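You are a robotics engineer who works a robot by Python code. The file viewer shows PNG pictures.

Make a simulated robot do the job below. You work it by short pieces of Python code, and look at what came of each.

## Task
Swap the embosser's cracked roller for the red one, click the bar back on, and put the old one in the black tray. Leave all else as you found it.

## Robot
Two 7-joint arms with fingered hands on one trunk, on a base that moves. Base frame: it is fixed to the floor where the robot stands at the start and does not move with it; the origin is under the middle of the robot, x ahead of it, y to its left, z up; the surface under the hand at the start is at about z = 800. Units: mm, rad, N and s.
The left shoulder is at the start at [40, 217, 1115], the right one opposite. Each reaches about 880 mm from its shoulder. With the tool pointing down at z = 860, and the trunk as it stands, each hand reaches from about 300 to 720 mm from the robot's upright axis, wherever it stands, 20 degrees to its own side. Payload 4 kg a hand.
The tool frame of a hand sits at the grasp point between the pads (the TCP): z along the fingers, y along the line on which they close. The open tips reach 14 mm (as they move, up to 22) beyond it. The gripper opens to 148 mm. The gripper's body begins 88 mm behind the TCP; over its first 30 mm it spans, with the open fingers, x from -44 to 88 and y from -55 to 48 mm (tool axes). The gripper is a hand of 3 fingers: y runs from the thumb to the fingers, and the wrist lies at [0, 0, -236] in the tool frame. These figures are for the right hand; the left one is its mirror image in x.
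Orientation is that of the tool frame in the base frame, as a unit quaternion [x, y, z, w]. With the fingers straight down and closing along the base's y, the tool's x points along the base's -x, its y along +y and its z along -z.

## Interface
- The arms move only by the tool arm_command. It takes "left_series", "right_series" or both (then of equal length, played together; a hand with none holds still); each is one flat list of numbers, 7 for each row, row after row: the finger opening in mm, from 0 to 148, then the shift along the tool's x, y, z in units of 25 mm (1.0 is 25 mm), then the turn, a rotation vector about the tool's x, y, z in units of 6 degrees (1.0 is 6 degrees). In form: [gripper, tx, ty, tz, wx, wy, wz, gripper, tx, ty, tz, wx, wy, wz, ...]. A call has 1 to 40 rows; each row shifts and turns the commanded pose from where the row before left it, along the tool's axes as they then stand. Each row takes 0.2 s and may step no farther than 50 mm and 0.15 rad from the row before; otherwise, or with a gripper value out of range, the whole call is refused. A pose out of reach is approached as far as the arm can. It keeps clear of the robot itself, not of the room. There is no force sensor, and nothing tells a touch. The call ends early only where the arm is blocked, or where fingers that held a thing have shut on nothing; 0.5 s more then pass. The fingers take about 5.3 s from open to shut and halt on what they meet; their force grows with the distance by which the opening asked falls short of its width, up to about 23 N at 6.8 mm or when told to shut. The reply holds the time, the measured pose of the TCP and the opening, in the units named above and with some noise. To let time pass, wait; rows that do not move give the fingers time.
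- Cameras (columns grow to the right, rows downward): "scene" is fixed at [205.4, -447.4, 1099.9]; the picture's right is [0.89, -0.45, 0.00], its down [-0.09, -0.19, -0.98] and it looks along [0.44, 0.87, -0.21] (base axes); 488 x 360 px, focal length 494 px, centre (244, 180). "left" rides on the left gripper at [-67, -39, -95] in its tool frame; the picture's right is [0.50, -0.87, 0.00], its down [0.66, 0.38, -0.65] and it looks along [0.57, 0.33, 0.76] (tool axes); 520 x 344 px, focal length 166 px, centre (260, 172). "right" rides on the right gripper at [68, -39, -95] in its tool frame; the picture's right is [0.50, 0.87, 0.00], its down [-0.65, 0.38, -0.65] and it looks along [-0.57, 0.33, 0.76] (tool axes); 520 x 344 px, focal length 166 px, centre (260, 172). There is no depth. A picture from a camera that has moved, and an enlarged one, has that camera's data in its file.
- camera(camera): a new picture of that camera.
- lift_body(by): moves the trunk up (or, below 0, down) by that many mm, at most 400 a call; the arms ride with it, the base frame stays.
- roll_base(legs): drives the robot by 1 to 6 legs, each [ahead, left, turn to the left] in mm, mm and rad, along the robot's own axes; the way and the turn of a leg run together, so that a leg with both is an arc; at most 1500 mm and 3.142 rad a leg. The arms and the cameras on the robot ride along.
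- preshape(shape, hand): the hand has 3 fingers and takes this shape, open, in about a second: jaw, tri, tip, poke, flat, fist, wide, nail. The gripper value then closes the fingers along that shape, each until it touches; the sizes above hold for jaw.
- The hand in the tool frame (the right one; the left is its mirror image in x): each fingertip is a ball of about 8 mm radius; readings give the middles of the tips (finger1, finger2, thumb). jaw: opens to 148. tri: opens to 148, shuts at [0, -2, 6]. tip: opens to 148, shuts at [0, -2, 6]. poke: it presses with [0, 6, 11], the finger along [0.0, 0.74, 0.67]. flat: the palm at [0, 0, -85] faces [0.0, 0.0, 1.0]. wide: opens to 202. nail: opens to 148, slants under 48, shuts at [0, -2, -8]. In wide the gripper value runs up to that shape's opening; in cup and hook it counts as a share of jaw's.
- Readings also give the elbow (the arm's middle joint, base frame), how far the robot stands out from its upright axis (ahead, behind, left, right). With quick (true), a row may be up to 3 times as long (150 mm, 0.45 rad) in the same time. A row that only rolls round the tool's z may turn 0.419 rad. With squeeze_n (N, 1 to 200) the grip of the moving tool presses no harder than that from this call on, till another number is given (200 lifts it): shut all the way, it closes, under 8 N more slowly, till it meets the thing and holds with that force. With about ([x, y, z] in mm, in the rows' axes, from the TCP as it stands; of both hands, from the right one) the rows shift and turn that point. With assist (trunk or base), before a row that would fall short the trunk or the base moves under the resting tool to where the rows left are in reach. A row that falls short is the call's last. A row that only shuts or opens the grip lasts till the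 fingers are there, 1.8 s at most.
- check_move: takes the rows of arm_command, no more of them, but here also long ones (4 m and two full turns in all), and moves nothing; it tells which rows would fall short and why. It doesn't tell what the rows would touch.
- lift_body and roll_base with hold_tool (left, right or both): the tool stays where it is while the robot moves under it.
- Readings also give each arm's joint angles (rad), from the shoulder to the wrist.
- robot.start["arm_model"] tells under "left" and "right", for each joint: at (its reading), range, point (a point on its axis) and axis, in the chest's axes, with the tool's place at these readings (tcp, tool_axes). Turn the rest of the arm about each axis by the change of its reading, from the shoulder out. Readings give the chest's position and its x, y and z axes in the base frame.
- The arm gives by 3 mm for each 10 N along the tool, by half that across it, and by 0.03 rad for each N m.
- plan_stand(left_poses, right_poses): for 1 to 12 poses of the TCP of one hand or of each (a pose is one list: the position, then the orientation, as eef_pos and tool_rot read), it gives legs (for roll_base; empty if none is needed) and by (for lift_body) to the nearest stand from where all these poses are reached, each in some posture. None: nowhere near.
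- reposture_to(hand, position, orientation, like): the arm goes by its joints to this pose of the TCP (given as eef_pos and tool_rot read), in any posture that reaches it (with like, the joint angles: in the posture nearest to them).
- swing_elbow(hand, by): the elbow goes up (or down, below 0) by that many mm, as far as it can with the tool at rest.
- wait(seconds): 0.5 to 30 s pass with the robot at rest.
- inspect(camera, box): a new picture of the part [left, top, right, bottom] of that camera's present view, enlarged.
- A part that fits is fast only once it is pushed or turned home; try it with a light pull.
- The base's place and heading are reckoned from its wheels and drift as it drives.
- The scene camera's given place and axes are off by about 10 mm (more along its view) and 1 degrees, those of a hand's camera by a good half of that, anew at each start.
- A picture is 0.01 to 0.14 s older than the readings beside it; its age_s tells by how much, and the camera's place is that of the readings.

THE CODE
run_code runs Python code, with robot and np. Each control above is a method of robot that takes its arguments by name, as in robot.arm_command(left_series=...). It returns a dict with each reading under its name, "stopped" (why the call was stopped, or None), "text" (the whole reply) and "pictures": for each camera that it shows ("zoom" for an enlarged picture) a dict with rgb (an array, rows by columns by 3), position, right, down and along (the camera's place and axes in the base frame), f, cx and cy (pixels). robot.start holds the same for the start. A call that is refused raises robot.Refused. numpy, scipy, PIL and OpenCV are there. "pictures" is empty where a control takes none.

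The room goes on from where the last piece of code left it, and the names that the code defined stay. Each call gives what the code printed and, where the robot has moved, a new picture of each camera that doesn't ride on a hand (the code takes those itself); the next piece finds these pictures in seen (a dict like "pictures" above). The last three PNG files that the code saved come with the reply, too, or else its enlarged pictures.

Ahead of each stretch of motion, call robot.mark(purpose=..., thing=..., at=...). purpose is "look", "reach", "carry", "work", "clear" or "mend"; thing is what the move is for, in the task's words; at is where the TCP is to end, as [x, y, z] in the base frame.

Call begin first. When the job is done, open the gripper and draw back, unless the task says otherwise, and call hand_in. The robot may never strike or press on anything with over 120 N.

Request:
begin()

```text
The code runs in /workdir/runs/start0.
time: 0.0
left_eef_pos: [404.0, 478.9, 1031.9]
left_tool_rot: [0.0, 1.0, 0.0, -0.001]
left_width: 148.1
left_shape: jaw
left_fingertips: [[-70.6, 40.5, 5.4], [71.6, 40.7, 6.2], [0.3, -82.2, 6.5]]
left_joint angles: [1.751, -0.094, 1.278, 1.719, 0.475, 2.34, 2.162]
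left_elbow: [399.9, 210.4, 1191.7]
right_eef_pos: [449.2, 50.3, 1003.1]
right_tool_rot: [0.0, 1.0, 0.0, -0.001]
right_width: 148.0
right_shape: jaw
right_fingertips: [[71.4, 41.4, 5.7], [-71.5, 40.5, 6.0], [-0.2, -81.8, 6.6]]
right_joint angles: [1.857, 0.106, -1.545, 1.581, 2.505, -1.984, 0.565]
right_elbow: [392.2, -225.3, 1218.4]
trunk travel left (down, up): [-285.0, 221.0]
robot x, y, heading: [1.8, -0.5, -0.002]
stands out: [532.0, 276.0, 540.0, 286.0]
chest position: [6.3, 0.8, 1113.4]
chest axes: [[1.0, 0.0, -0.0049], [0.0, 1.0, -0.0011], [0.0049, 0.0011, 1.0]]
at 0 s; pictures: scene
```

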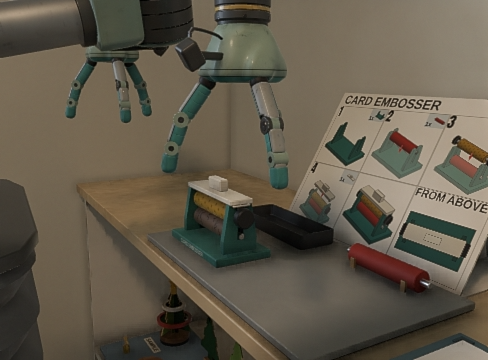

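```python
from PIL import Image
import json
def save(p,name,scale=1):
    im=Image.fromarray(np.asarray(p['rgb']).astype(np.uint8))
    if scale!=1: im=im.resize((int(im.width*scale),int(im.height*scale)),Image.LANCZOS)
    im.save(name)
print(robot.start.keys())
r=robot.inspect(camera='scene',box=[290,85,488,300]); z=r['pictures']['zoom']; save(z,'a.png'); print(z['rgb'].shape,{k:v for k,v in z.items() if k!='rgb'})
r=robot.inspect(camera='scene',box=[160,165,290,275]); z=r['pictures']['zoom']; save(z,'b.png')
r=robot.camera(camera='right'); print(r['pictures'].keys()); save(r['pictures']['right'],'c.png',2)
print(robot.start['arm_model'])
```

```text
dict_keys(['stopped', 'text', 'time', 'left_eef_pos', 'left_tool_rot', 'left_width', 'left_shape', 'left_fingertips', 'left_joint angles', 'left_elbow', 'right_eef_pos', 'right_tool_rot', 'right_width', 'right_shape', 'right_fingertips', 'right_joint angles', 'right_elbow', 'trunk travel left (down, up)', 'robot x, y, heading', 'stands out', 'chest position', 'chest axes', 'pictures', 'arm_model'])
(360, 488, 3) {'position': array([ 205.4, -447.4, 1099.9]), 'right': array([ 0.8944, -0.4472,  0.    ]), 'down': array([-0.0942, -0.1884, -0.9776]), 'along': array([ 0.4371,  0.8744, -0.2106]), 'f': 828.1, 'cx': 79.4, 'cy': 159.1, 'age_s': 0.092}
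dict_keys(['right'])
{'left': {'at': [1.75126, -0.09495, 1.27671, 1.71897, 0.47456, 2.34084, 2.16194], 'range': [[-1.15192, 2.96706], [-0.40143, 2.56563], [-2.56563, 2.56563], [0.03491, 2.51327], [-2.86234, 2.86234], [-2.86234, 2.86234], [-3.00197, 3.00197]], 'point': [[34.6, 145.2, 1.2], [34.6, 215.3, 1.2], [141.8, 204.9, 21.3], [393.0, 209.2, 77.3], [412.6, 295.6, 108.3], [392.0, 476.2, 159.7], [392.4, 476.3, 104.7]], 'axis': [[0.0, -1.0, -0.0011], [-0.1843, -0.0011, 0.9829], [-0.9784, 0.0951, -0.1833], [-0.2034, -0.2896, 0.9353], [0.1091, -0.956, -0.2723], [-0.4871, -0.7197, 0.4948], [-0.0088, -0.0015, 1.0]], 'slides': [False, False, False, False, False, False, False], 'tcp': [394.0, 476.6, -76.0], 'tool_axes': [[-1.0, 0.0001, -0.0088], [0.0001, 1.0, 0.0015], [0.0088, 0.0015, -1.0]]}, 'right': {'at': [1.85668, 0.10699, -1.54531, 1.58092, 2.50507, -1.98374, 0.56584], 'range': [[-1.15192, 2.96706], [-0.40143, 2.56563], [-2.56563, 2.56563], [0.03491, 2.51327], [-2.86234, 2.86234], [-2.86234, 2.86234], [-3.00197, 3.00197]], 'point': [[34.6, -147.6, 0.8], [34.6, -217.8, 0.8], [139.0, -229.5, 32.0], [385.3, -227.0, 106.5], [421.6, -141.5, 119.8], [437.7, 46.4, 129.9], [438.2, 46.5, 74.9]], 'axis': [[0.0, -1.0, -0.0011], [0.2866, 0.0011, -0.958], [0.9526, -0.1071, 0.2848], [-0.2891, -0.0264, 0.9569], [0.0853, 0.9949, 0.0533], [0.7348, 0.4661, -0.4929], [0.0088, 0.0018, -1.0]], 'slides': [False, False, False, False, False, False, False], 'tcp': [439.8, 46.9, -105.8], 'tool_axes': [[-1.0, -0.0013, -0.0088], [-0.0014, 1.0, 0.0018], [0.0088, 0.0018, -1.0]]}}
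at 0 s; pictures: a.png, b.png, c.png
```

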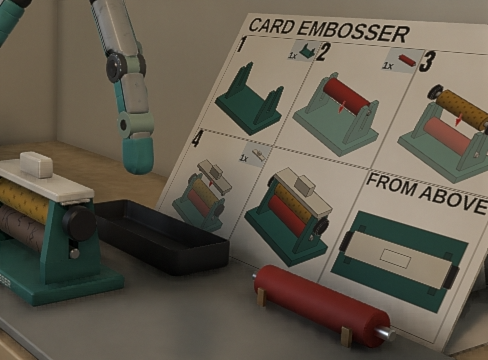

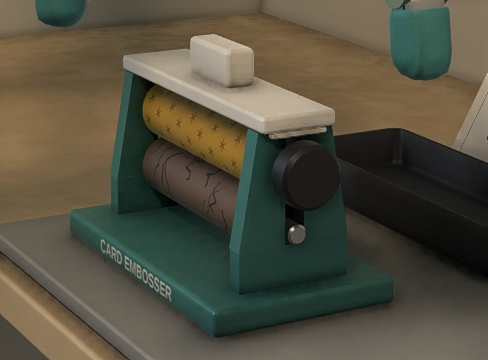

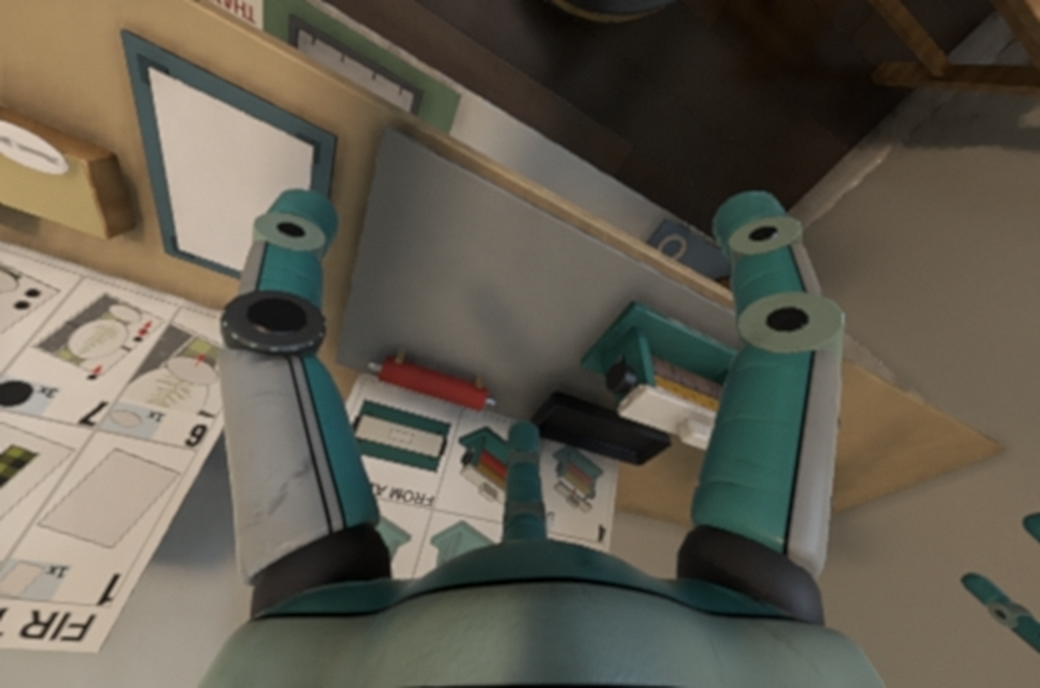

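```python
def zoom(cam,box,name,scale=2):
    r=robot.inspect(camera=cam,box=box); z=r['pictures']['zoom']; save(z,name,scale); return z
z1=zoom('scene',[320,95,430,176],'a.png')
z2=zoom('scene',[400,105,488,190],'b.png')
z3=zoom('scene',[290,160,400,245],'c.png')
```

```text
at 0 s; pictures: a.png, b.png, c.png
```

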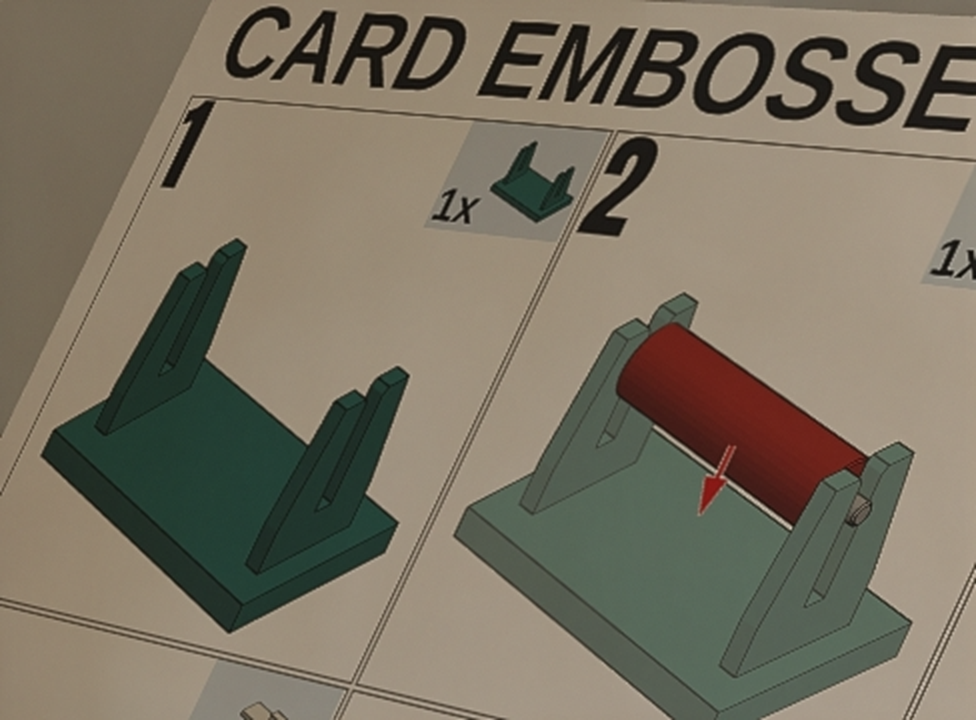

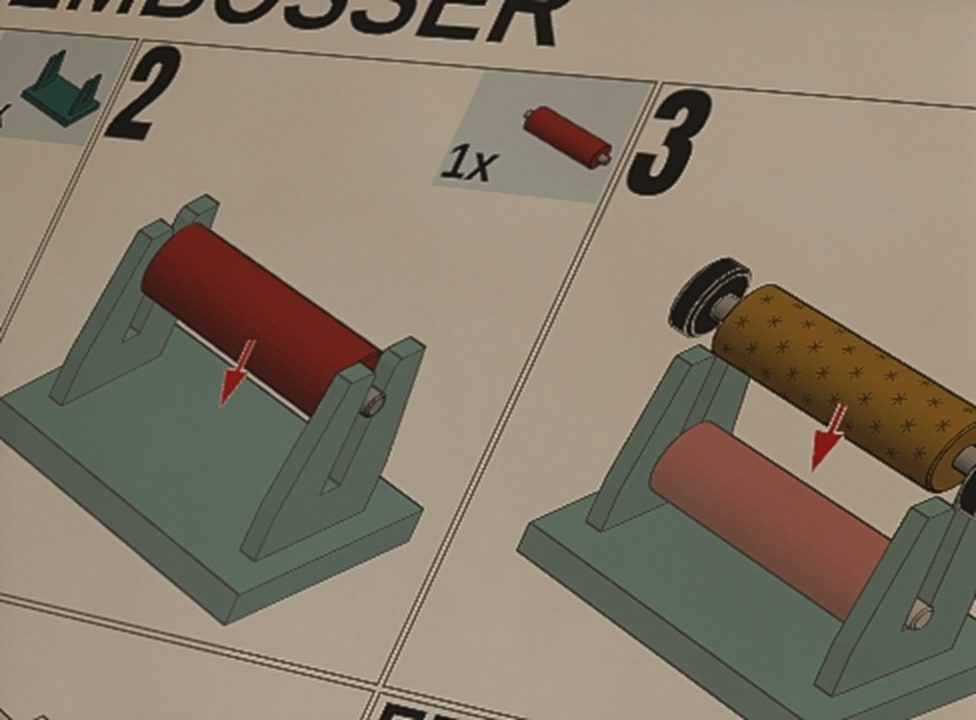

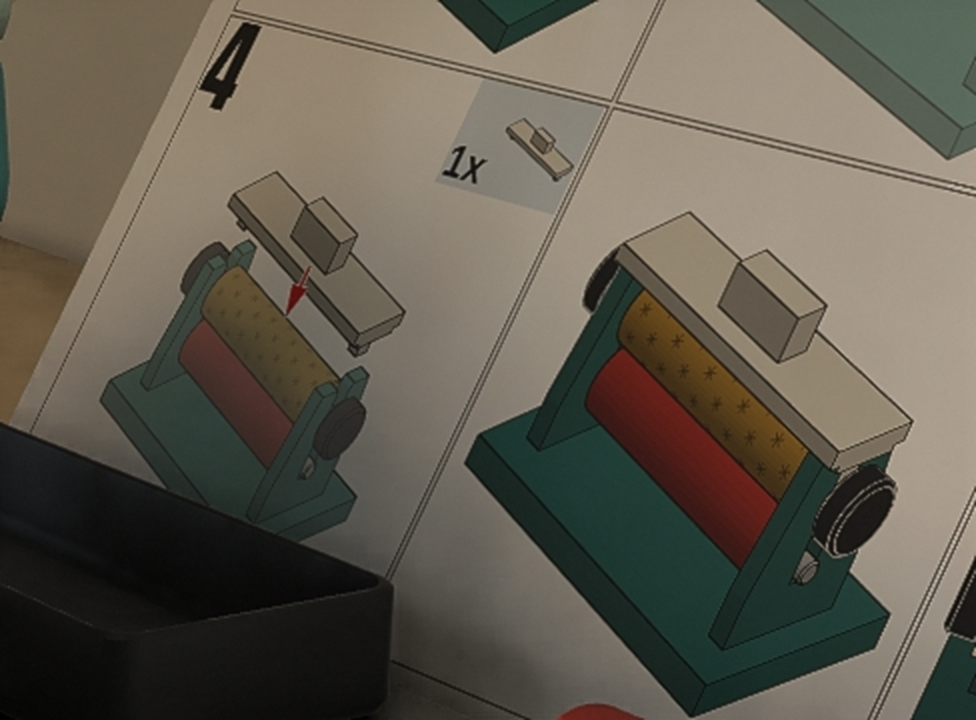

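```python
z4=zoom('scene',[385,185,488,275],'a.png')
z5=zoom('scene',[185,170,275,236],'b.png')
r=robot.camera(camera='left'); L0=r['pictures']['left']; save(L0,'c.png',2)
r=robot.camera(camera='right'); R0=r['pictures']['right']
S0=robot.camera(camera='scene')['pictures']['scene']
for p in (L0,R0,S0): print({k:v for k,v in p.items() if k!='rgb'})
```

```text
{'position': array([ 470.4,  440. , 1127. ]), 'right': array([-0.5009, -0.8655,  0.0017]), 'down': array([-0.6536,  0.3796,  0.6547]), 'along': array([-0.5673,  0.3268, -0.7559]), 'f': 166.0, 'cx': 260.0, 'cy': 172.0, 'age_s': 0.035}
{'position': array([ 382.1,    9.9, 1096.9]), 'right': array([-0.5023,  0.8647,  0.0013]), 'down': array([0.656 , 0.3801, 0.6521]), 'along': array([ 0.5633,  0.3284, -0.7582]), 'f': 166.0, 'cx': 260.0, 'cy': 172.0, 'age_s': 0.036}
{'position': array([ 205.4, -447.4, 1099.9]), 'right': array([ 0.8944, -0.4472,  0.    ]), 'down': array([-0.0942, -0.1884, -0.9776]), 'along': array([ 0.4371,  0.8744, -0.2106]), 'f': 494.5, 'cx': 244.0, 'cy': 180.0, 'age_s': 0.092}
at 0 s; pictures: a.png, b.png, c.png
```

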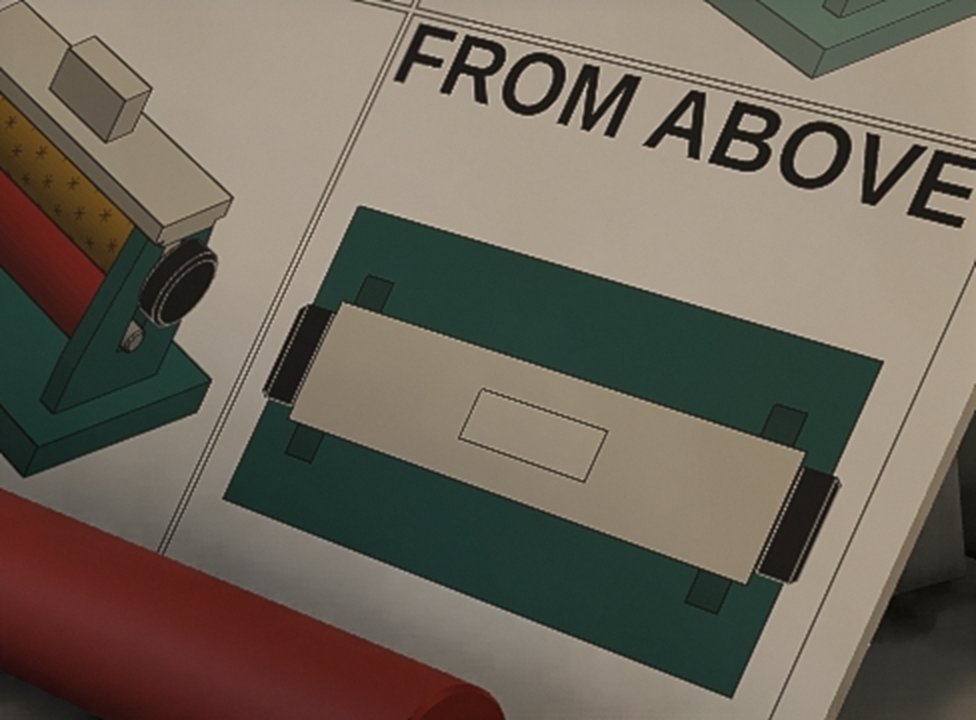

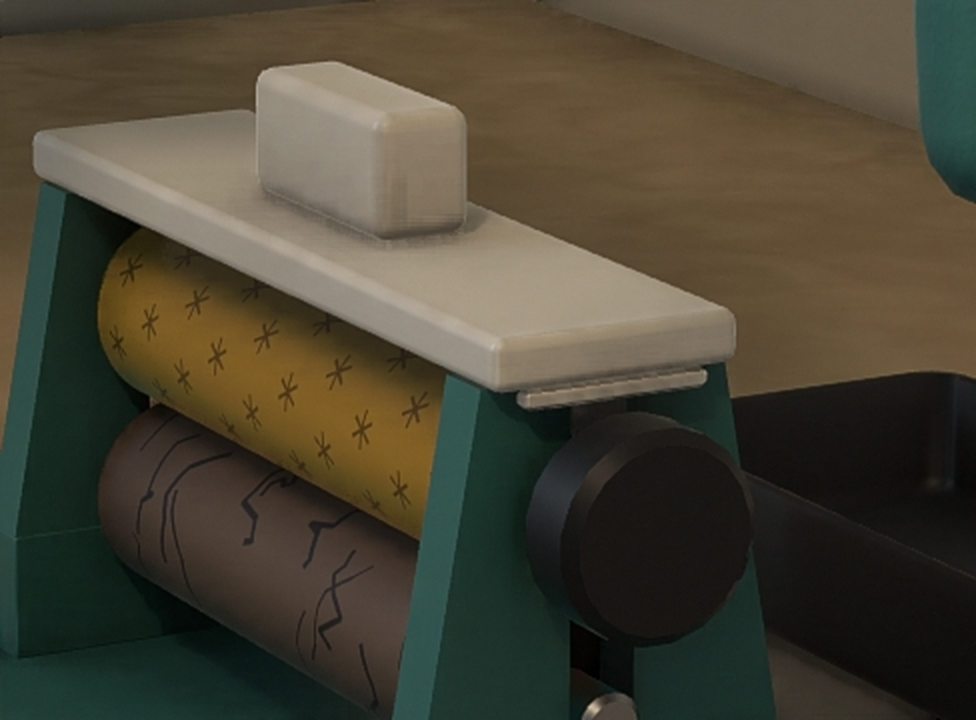

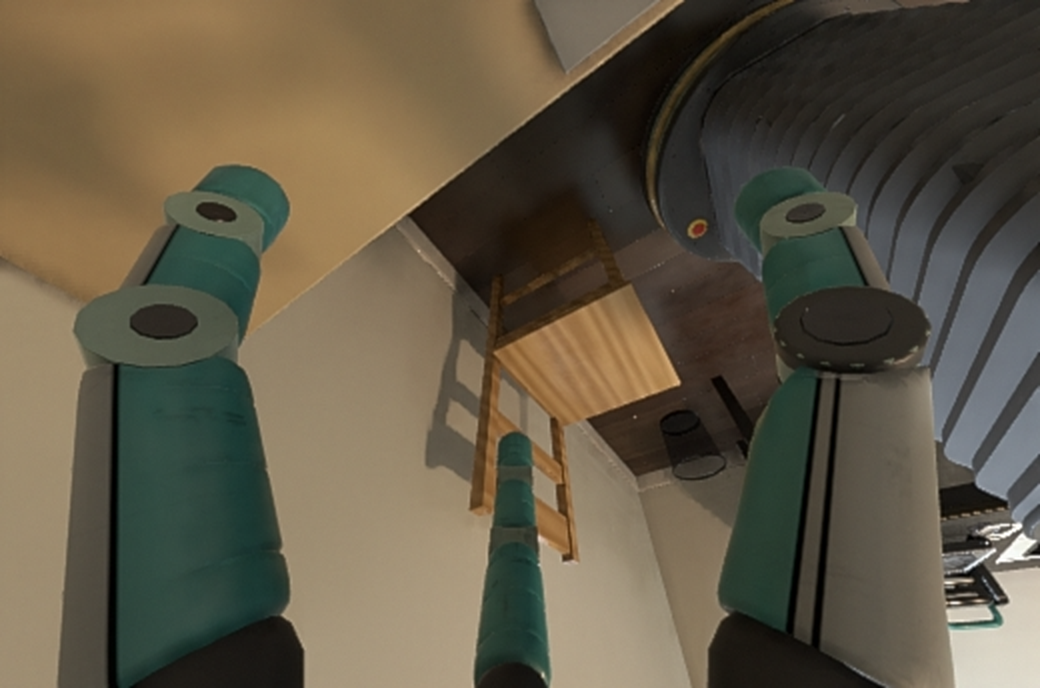

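```python
zs1=zoom('scene',[165,170,280,272],'a.png')
zr1=zoom('right',[280,140,390,235],'b.png')
zs2=zoom('scene',[215,190,275,250],'c.png')
for p in (zs1,zr1,zs2): print(p['rgb'].shape,{k:v for k,v in p.items() if k!='rgb'})
```

```text
(360, 488, 3) {'position': array([ 205.4, -447.4, 1099.9]), 'right': array([ 0.8944, -0.4472,  0.    ]), 'down': array([-0.0942, -0.1884, -0.9776]), 'along': array([ 0.4371,  0.8744, -0.2106]), 'f': 1745.5, 'cx': 319.9, 'cy': 35.3, 'age_s': 0.092}
(344, 520, 3) {'position': array([ 382.1,    9.9, 1096.9]), 'right': array([-0.5023,  0.8647,  0.0013]), 'down': array([0.656 , 0.3801, 0.6521]), 'along': array([ 0.5633,  0.3284, -0.7582]), 'f': 601.1, 'cx': -11.6, 'cy': 115.9, 'age_s': 0.036}
(360, 488, 3) {'position': array([ 205.4, -447.4, 1099.9]), 'right': array([ 0.8944, -0.4472,  0.    ]), 'down': array([-0.0942, -0.1884, -0.9776]), 'along': array([ 0.4371,  0.8744, -0.2106]), 'f': 2967.3, 'cx': 238.0, 'cy': -60.0, 'age_s': 0.092}
at 0 s; pictures: a.png, b.png, c.png
```

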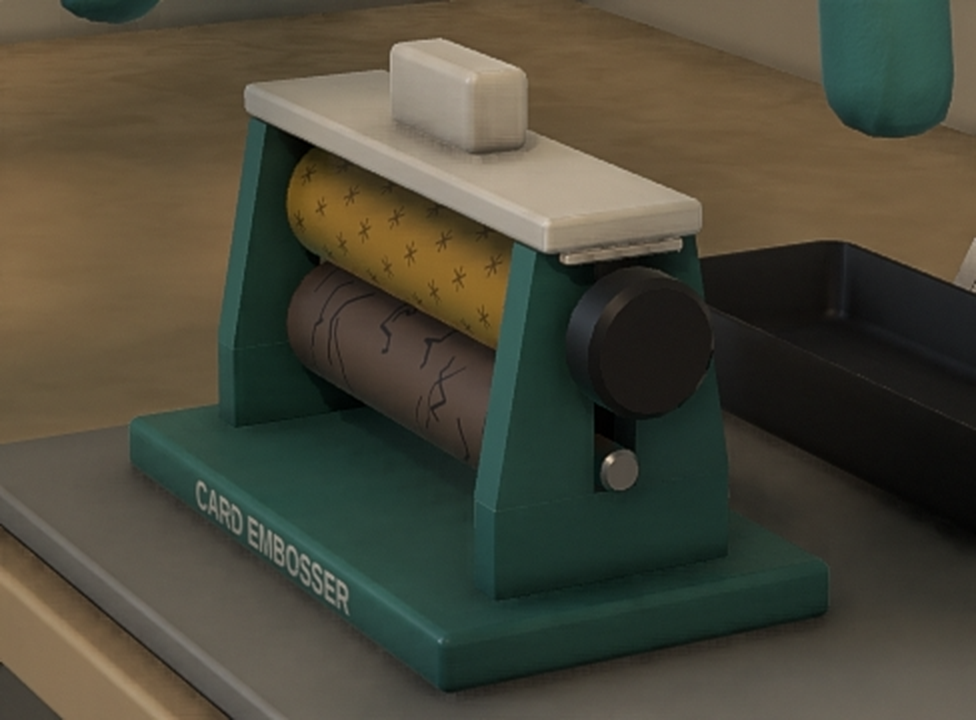

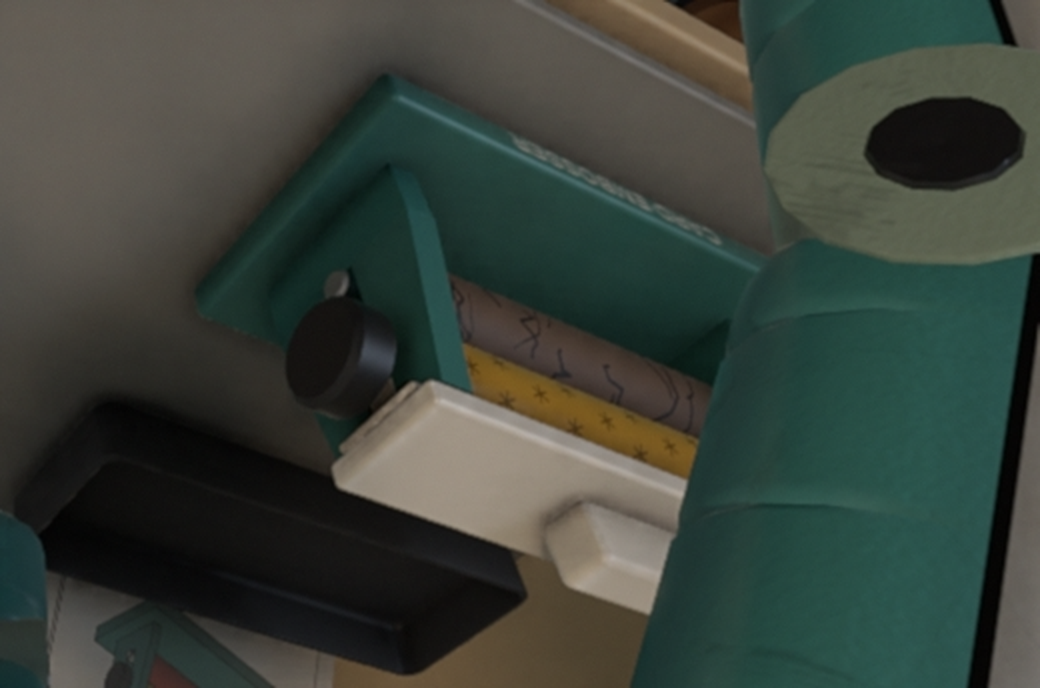

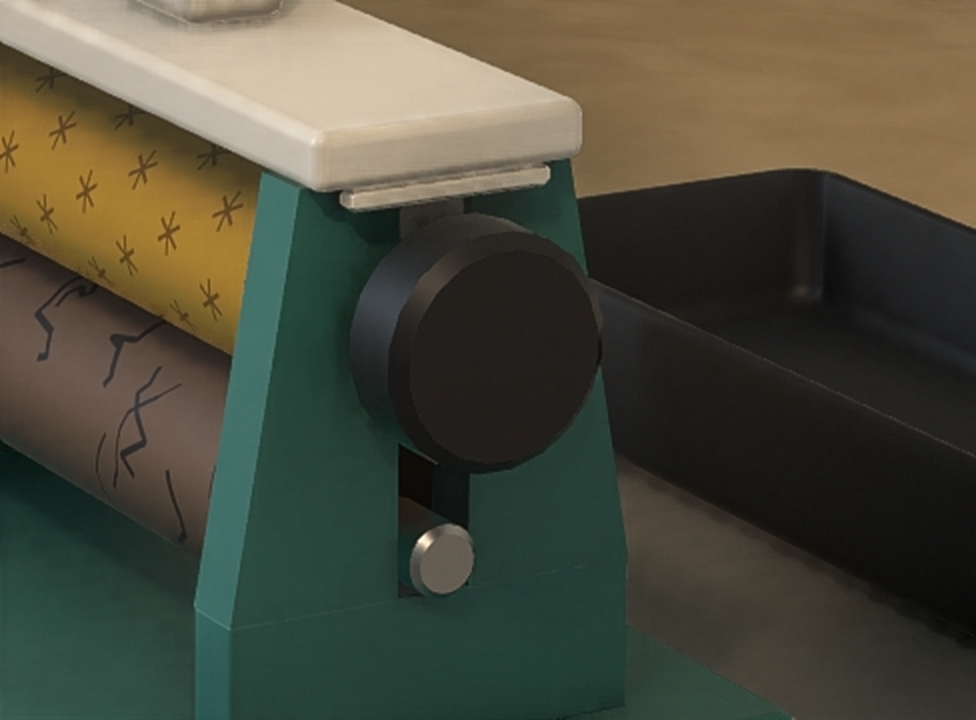

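```python
from scipy.spatial.transform import Rotation as Rot
np.set_printoptions(precision=2,suppress=True,linewidth=160)
def ray(p,uv,s=2):
    u,v=uv[0]/s,uv[1]/s
    d=np.array(p['along'])+np.array(p['right'])*(u-p['cx'])/p['f']+np.array(p['down'])*(v-p['cy'])/p['f']
    return np.array(p['position'],float),d/np.linalg.norm(d)
def tri(*rays):
    A=np.zeros((3,3));b=np.zeros(3)
    for o,d in rays:
        M=np.eye(3)-np.outer(d,d);A+=M;b+=M@o
    x=np.linalg.solve(A,b)
    return x,[round(float(np.linalg.norm(np.cross(x-o,d))),1) for o,d in rays]
def onz(p,uv,z,s=2):
    o,d=ray(p,uv,s);return o+d*(z-o[2])/d[2]
def proj(p,X,s=2):
    d=np.asarray(X,float)-np.array(p['position']);zz=d@np.array(p['along'])
    return np.stack([(p['cx']+p['f']*(d@np.array(p['right']))/zz)*s,(p['cy']+p['f']*(d@np.array(p['down']))/zz)*s],-1)
pairs={'base top near-front':((443,640),(393,85)),'base top near-back':((826,563),(198,305)),'bar top near-front':((547,220),(435,394)),'bar top near-back':((700,201),(335,480)),
'axle end':((620,470),(336,284)),'knob face':((657,348),(320,350)),'cheek foot front':((496,599),(390,165)),'handle top near front':((472,74),(605,553)),'handle top near back':((526,69),(568,586))}
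for k,(a,b) in pairs.items(): print(k,*tri(ray(zs1,a),ray(zr1,b)))
zs3=zoom('scene',[335,230,445,305],'a.png')
zr3=zoom('right',[175,165,265,225],'b.png')
zs4=zoom('scene',[240,190,350,265],'c.png')
```

```text
base top near-front [482.24 199.15 824.51] [0.5, 0.5]
base top near-back [576.97 203.61 824.35] [0.9, 0.9]
bar top near-front [509.37 205.49 912.19] [0.3, 0.3]
bar top near-back [546.78 207.97 911.23] [0.9, 0.9]
axle end [530.97 213.42 850.81] [0.1, 0.1]
knob face [532.42 199.39 882.3 ] [0.4, 0.4]
cheek foot front [503.25 217.92 823.88] [0.7, 0.7]
handle top near front [515.27 256.77 933.6 ] [0.1, 0.1]
handle top near back [530.8  262.14 932.15] [0.2, 0.2]
at 0 s; pictures: a.png, b.png, c.png
```

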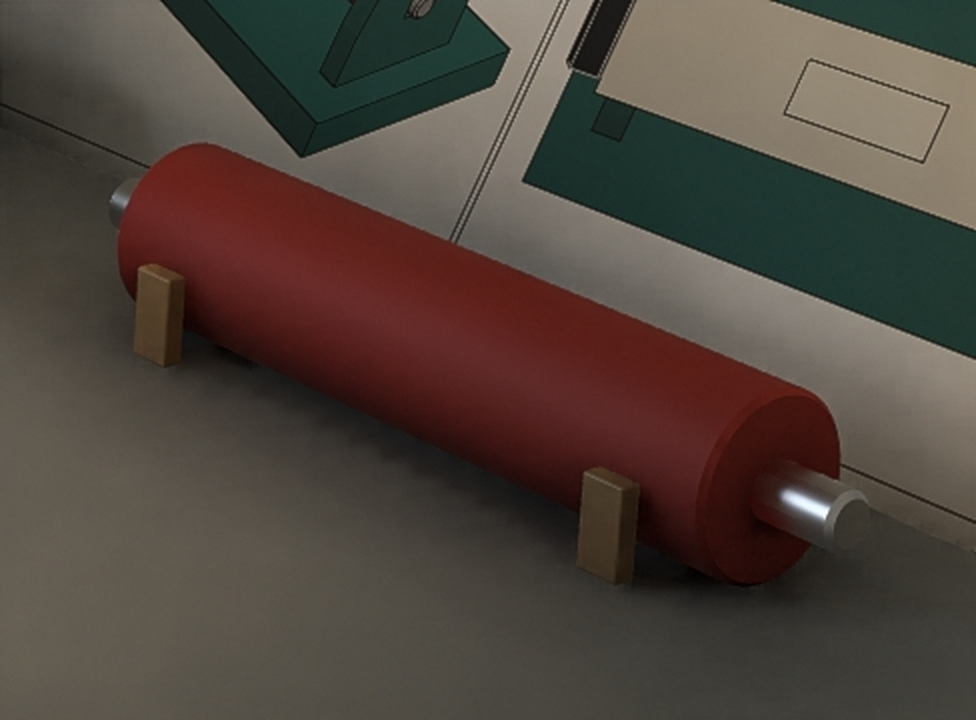

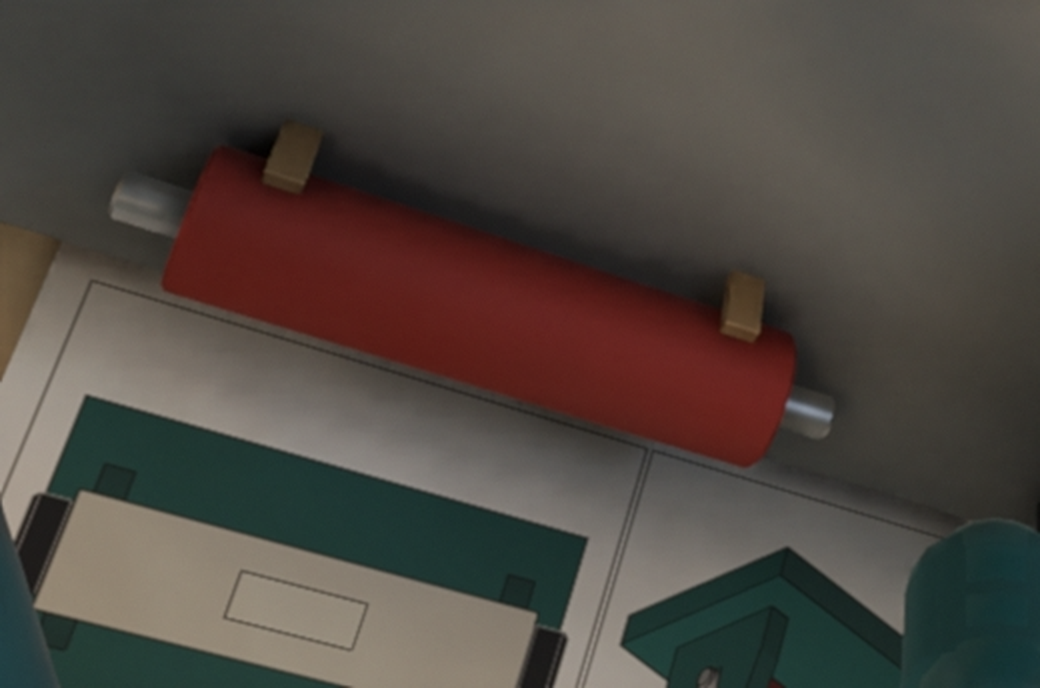

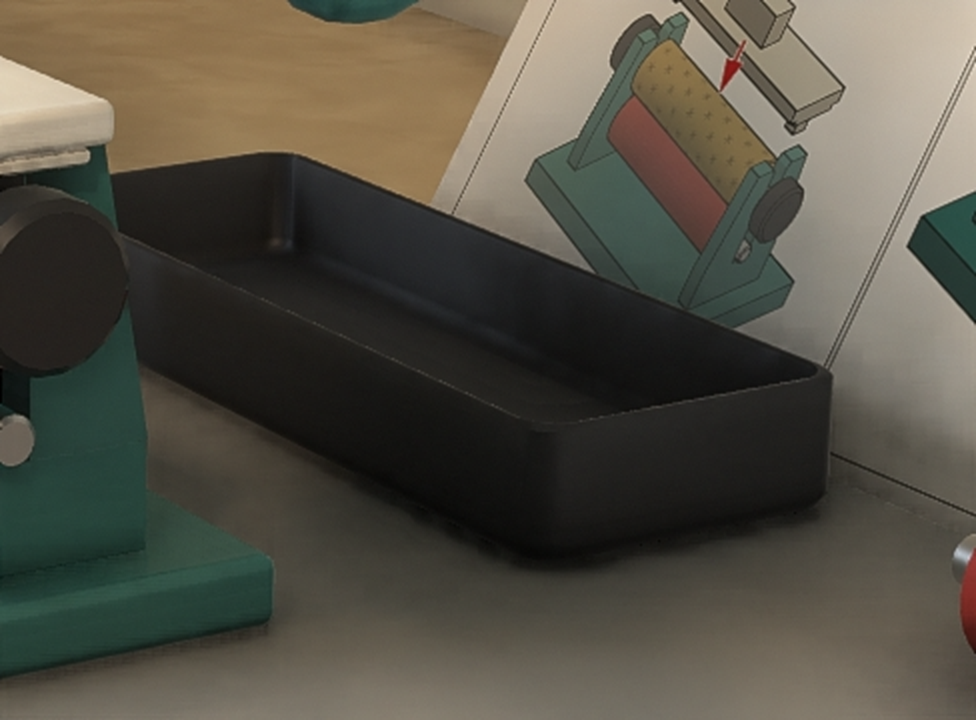

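```python
print('red near axle end',*tri(ray(zs3,(851,523)),ray(zr3,(117,197))))
print('red far axle end',*tri(ray(zs3,(128,203)),ray(zr3,(831,418))))
print('peg near top',*tri(ray(zs3,(610,478)),ray(zr3,(284,184))))
print('peg far top',*tri(ray(zs3,(161,271)),ray(zr3,(739,334))))
print('peg near foot',*tri(ray(zs3,(616,584)),ray(zr3,(283,121))))
print('peg far foot',*tri(ray(zs3,(165,367)),ray(zr3,(731,272))))
print('tray near-front top',*tri(ray(zs4,(540,430)),ray(zr1,(110,457))))
print('tray far-back top',*tri(ray(zs4,(290,152)),ray(zr1,(412,675))))
for zt in (836,):
  print('tray', onz(zs4,(540,430),zt),onz(zs4,(832,372),zt),onz(zs4,(290,152),zt),onz(zr1,(527,595),zt),onz(zr1,(412,675),zt),onz(zr1,(110,457),zt))
print('base top',[onz(zs1,a,824.4) for a in ((443,640),(826,563),(131,420))])
print('bar top',[onz(zs1,a,912) for a in ((547,220),(700,201),(245,86),(385,70))])
print('handle top',[onz(zs1,a,933) for a in ((472,74),(526,69),(391,45),(443,38))])
print('cheek feet',[onz(zs1,a,824.4) for a in ((496,599),(727,555),(474,580),(236,426),(219,413))])
for z in (808,810,812): print(z,onz(zs1,(445,692),z),onz(zs1,(828,611),z))
print('mat',[onz(S0,a,810,1) for a in ((148,235),(474,304),(305,360))],[onz(R0,a,810) for a in ((386,128),(338,362))],onz(L0,(567,72),810))
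print('table',[onz(S0,a,802,1) for a in ((78,184),(228,171))], onz(R0,(1000,445),802))
print('sheet top left',tri(ray(S0,(345,93),1),ray(S0,(345,93),1)) if 0 else '')
print('sheet pts',*tri(ray(zs3,(523,180)),ray(zr3,(587,538))))
print('sheet pts',*tri(ray(z4,(733,697)),ray(zr3,(86,395))))
print('sheet pts',*tri(ray(zs3,(303,157)),ray(zr3,(788,547))))
```

```text
red near axle end [704.88  -5.92 820.08] [1.9, 1.9]
red far axle end [692.18 150.71 821.9 ] [1.8, 1.8]
peg near top [683.78  22.32 820.5 ] [1.8, 1.8]
peg far top [675.7  120.32 822.5 ] [1.3, 1.3]
peg near foot [682.02  17.56 805.46] [1.5, 1.5]
peg far foot [674.57 116.37 806.66] [1.0, 1.0]
tray near-front top [641.14 213.12 836.1 ] [0.3, 0.3]
tray far-back top [693.65 399.68 839.09] [0.7, 0.7]
tray [641.88 213.73 836.  ] [712.45 218.12 836.  ] [700.62 410.61 836.  ] [629.51 400.35 836.  ] [696.45 404.05 836.  ] [640.8  213.16 836.  ]
base top [array([481.84, 199.47, 824.4 ]), array([578.16, 204.  , 824.4 ]), array([470.96, 374.98, 824.4 ])]
bar top [array([510.05, 206.3 , 912.  ]), array([546.81, 206.25, 912.  ]), array([498.76, 360.59, 912.  ]), array([537.42, 362.55, 912.  ])]
handle top [array([516.25, 259.25, 933.  ]), array([529.42, 258.68, 933.  ]), array([512.28, 297.26, 933.  ]), array([526.46, 299.3 , 933.  ])]
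cheek feet [array([501.98, 216.67, 824.4 ]), array([560.56, 218.65, 824.4 ]), array([502.45, 229.67, 824.4 ]), array([493.28, 358.29, 824.4 ]), array([493.1 , 370.45, 824.4 ])]
808 [486.53 209.71 808.  ] [585.05 214.85 808.  ]
810 [484.61 205.21 810.  ] [582.45 210.31 810.  ]
812 [482.68 200.7  812.  ] [579.85 205.77 812.  ]
mat [array([435.07, 406.2 , 810.  ]), array([733.04, -53.55, 810.  ]), array([468.02, -63.23, 810.  ])] [array([464.37, -55.07, 810.  ]), array([728.74, -39.67, 810.  ])] [445.2  413.82 810.  ]
table [array([390.94, 947.29, 802.  ]), array([838.68, 931.26, 802.  ])] [401.47 905.37 802.  ]
sheet top left 
sheet pts [756.13 118.91 826.06] [1.8, 1.8]
sheet pts [765.72   3.39 824.42] [2.3, 2.3]
sheet pts [747.06 166.94 816.8 ] [1.6, 1.6]
at 0 s; pictures: none, as the robot has not moved
```

```python
za=zoom('scene',[308,174,356,206],'a.png')
zb=zoom('scene',[150,60,300,200],'b.png')
zc=zoom('scene',[55,40,165,130],'c.png')
print(robot.start['text'])
```

```text
time: 0.0
left_eef_pos: [404.0, 478.9, 1031.9]
left_tool_rot: [0.0, 1.0, 0.0, -0.001]
left_width: 148.1
left_shape: jaw
left_fingertips: [[-70.6, 40.5, 5.4], [71.6, 40.7, 6.2], [0.3, -82.2, 6.5]]
left_joint angles: [1.751, -0.094, 1.278, 1.719, 0.475, 2.34, 2.162]
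left_elbow: [399.9, 210.4, 1191.7]
right_eef_pos: [449.2, 50.3, 1003.1]
right_tool_rot: [0.0, 1.0, 0.0, -0.001]
right_width: 148.0
right_shape: jaw
right_fingertips: [[71.4, 41.4, 5.7], [-71.5, 40.5, 6.0], [-0.2, -81.8, 6.6]]
right_joint angles: [1.857, 0.106, -1.545, 1.581, 2.505, -1.984, 0.565]
right_elbow: [392.2, -225.3, 1218.4]
trunk travel left (down, up): [-285.0, 221.0]
robot x, y, heading: [1.8, -0.5, -0.002]
stands out: [532.0, 276.0, 540.0, 286.0]
chest position: [6.3, 0.8, 1113.4]
chest axes: [[1.0, 0.0, -0.0049], [0.0, 1.0, -0.0011], [0.0049, 0.0011, 1.0]]
at 0 s; pictures: a.png, b.png, c.png
```

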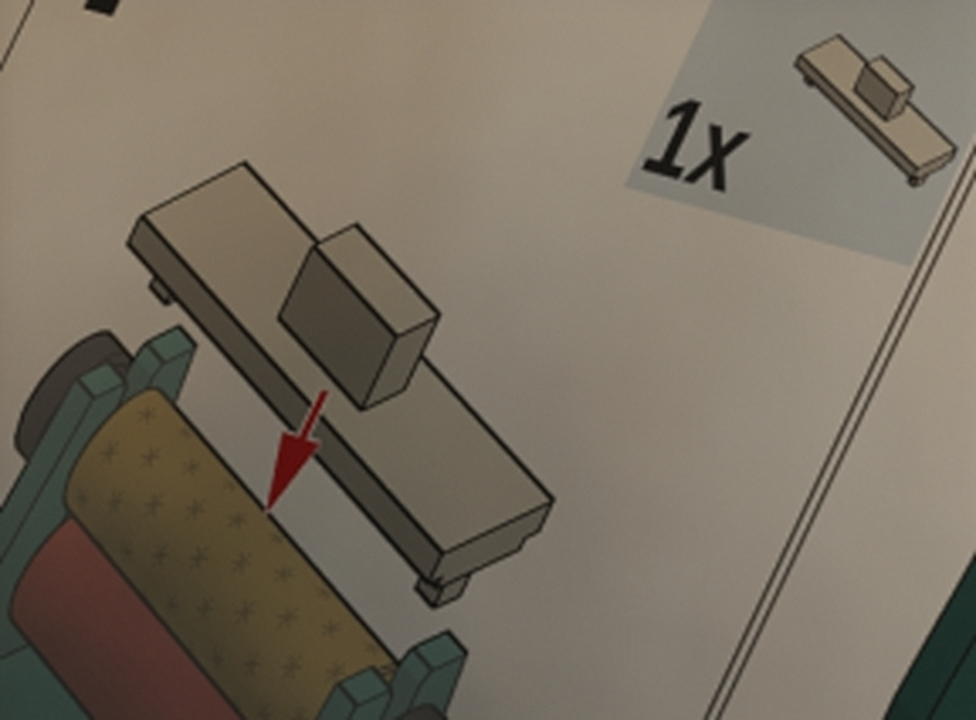

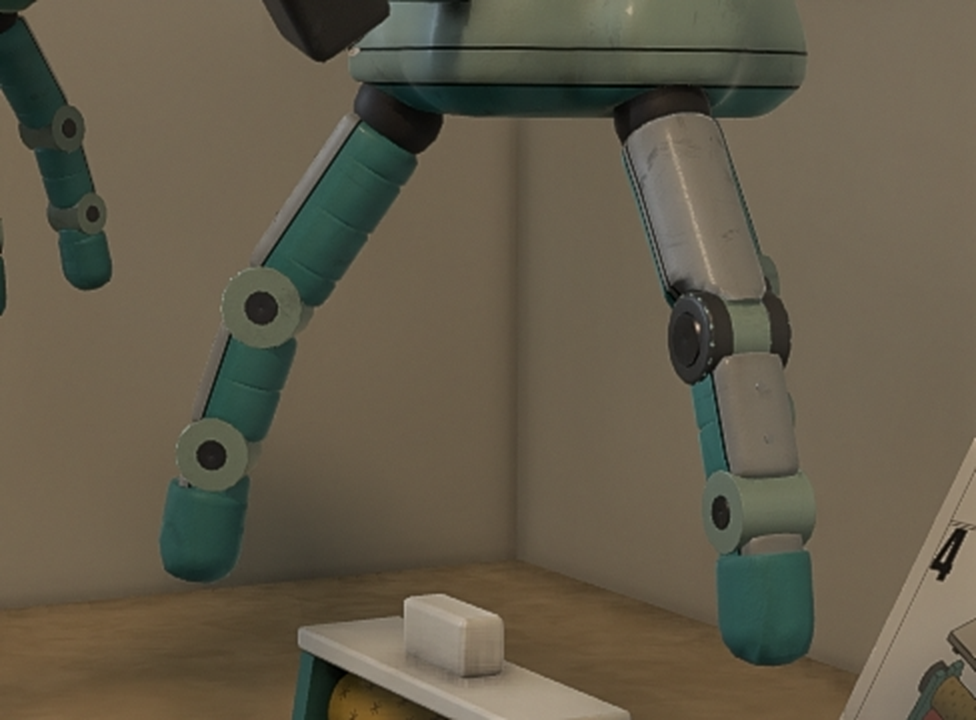

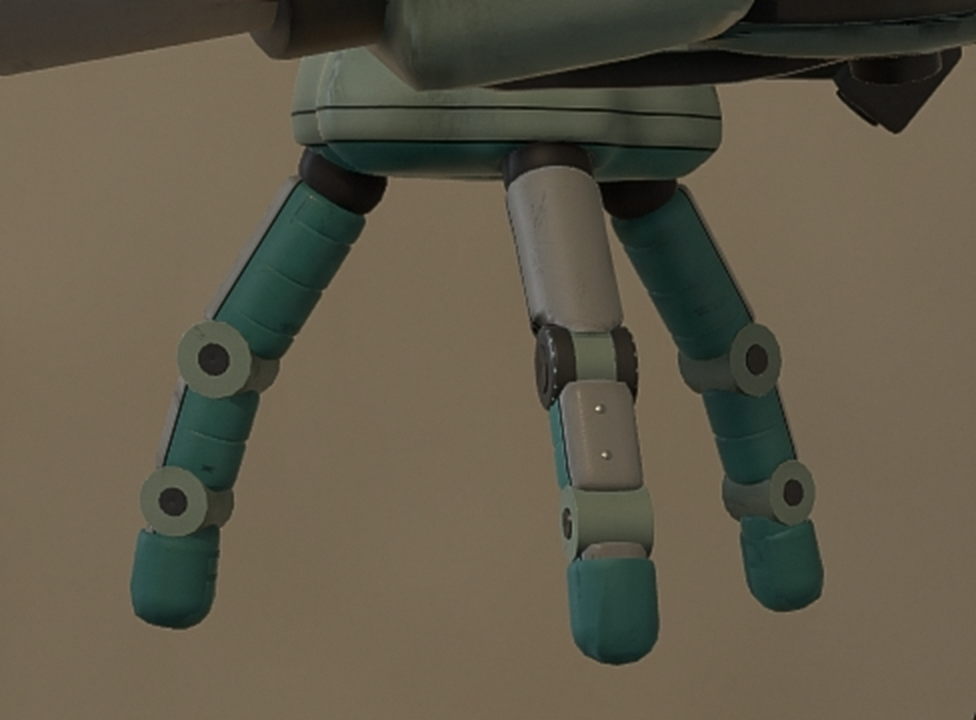

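```python
st=robot.start
def tips(st,h):
    R=Rot.from_quat(st[h+'_tool_rot']);return np.array(st[h+'_eef_pos'])+R.apply(np.array(st[h+'_fingertips']))
print(proj(zb,tips(st,'right')), proj(zc,tips(st,'left')), proj(R0,tips(st,'right')),proj(L0,tips(st,'left')),proj(R0,tips(st,'left')),sep='\n')
def Rdown(yaw):
    # tool z down; tool y points to heading yaw
    y=np.array([np.cos(yaw),np.sin(yaw),0]);z=np.array([0,0,-1.]);x=np.cross(y,z)
    return Rot.from_matrix(np.stack([x,y,z],1))
q=list(Rdown(0.06).as_quat());q2=list(Rdown(0.06+np.pi).as_quat())
rollp=[[532,289,855]+q,[532,289,960]+q,[676,310,830]+q,[706,72,825]+q,[706,72,930]+q,[548,80,830]+q]
print(robot.plan_stand(left_poses=rollp,right_poses=[[528,289,928]+q])['text'])
print(robot.plan_stand(right_poses=rollp,left_poses=[[528,289,928]+q])['text'])
print(robot.plan_stand(left_poses=rollp)['text'])
import inspect as I
print([m for m in dir(robot) if not m.startswith('_')])
```

```text
[[196.88 537.8 ]
 [752.55 494.25]
 [752.39 615.88]]
[[785.35 571.7 ]
 [183.73 594.52]
 [617.87 626.29]]
[[762.16 222.45]
 [520.39 447.96]
 [289.5  221.46]]
[[283.48 215.77]
 [520.12 443.53]
 [753.63 214.  ]]
[[ 999.34  597.45]
 [1319.89  541.2 ]
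 [1075.4   540.66]]
legs: [[150.0, 150.0, 0.0], [0.0, 0.0, -0.262]]
by: 200.0
legs: [[225.0, 225.0, 0.0]]
by: -100.0
legs: [[150.0, -75.0, 0.0]]
by: 0.0
['Refused', 'start']
at 0 s; pictures: scene
```

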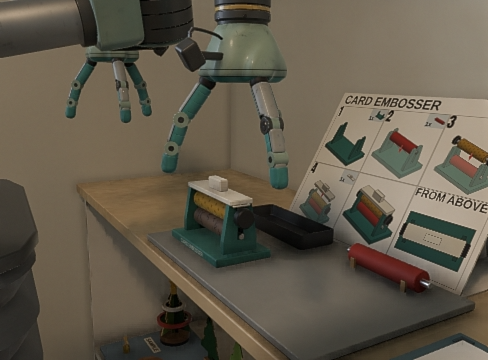

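```python
print('wall foot',[onz(L0,a,0) for a in ((412,218),(470,280),(635,475))])
print('chair seat',[onz(L0,a,450) for a in ((630,283),(680,383),(500,350),(565,425))])
print('chair feet',[onz(L0,a,0) for a in ((592,222),(497,278))])
print('base rim',[onz(L0,a,250) for a in ((648,150),(665,80),(720,25),(660,215))])
print('under table',[onz(R0,a,0) for a in ((665,220),(270,0),(460,95),(560,160))])
print('table edge',[onz(L0,a,800) for a in ((680,0),(400,218),(250,330))],[onz(R0,a,800) for a in ((200,0),(450,135),(720,280),(1000,445))])
zd=zoom('scene',[60,260,260,360],'a.png')
ze=zoom('right',[100,0,400,160],'b.png')
zf=zoom('left',[190,60,400,290],'c.png')
```

```text
wall foot [array([295.11, 960.68,   0.  ]), array([  3.09, 930.43,   0.  ]), array([-1794.35,   840.89,     0.  ])]
chair seat [array([ -3.68, 417.03, 450.  ]), array([-413.54,  394.36,  450.  ]), array([-28.99, 790.98, 450.  ]), array([-432.35,  783.19,  450.  ])]
chair feet [array([-22.61, 439.56,   0.  ]), array([-41.7, 835.9,   0. ])]
base rim [array([178.66, 263.72, 250.  ]), array([287.31, 197.3 , 250.  ]), array([317.65,  85.56, 250.  ]), array([ 14.72, 278.72, 250.  ])]
under table [array([490.47, 627.92,   0.  ]), array([ 582.26, -537.9 ,    0.  ]), array([524.61, -89.41,   0.  ]), array([518.51, 227.35,   0.  ])]
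table edge [array([440.41, 329.67, 800.  ]), array([425.43, 601.25, 800.  ]), array([415.25, 862.73, 800.  ])] [array([ 458.18, -176.06,  800.  ]), array([447.18, -13.77, 800.  ]), array([427.23, 270.8 , 800.  ]), array([401.6 , 911.44, 800.  ])]
at 0 s; pictures: a.png, b.png, c.png
```

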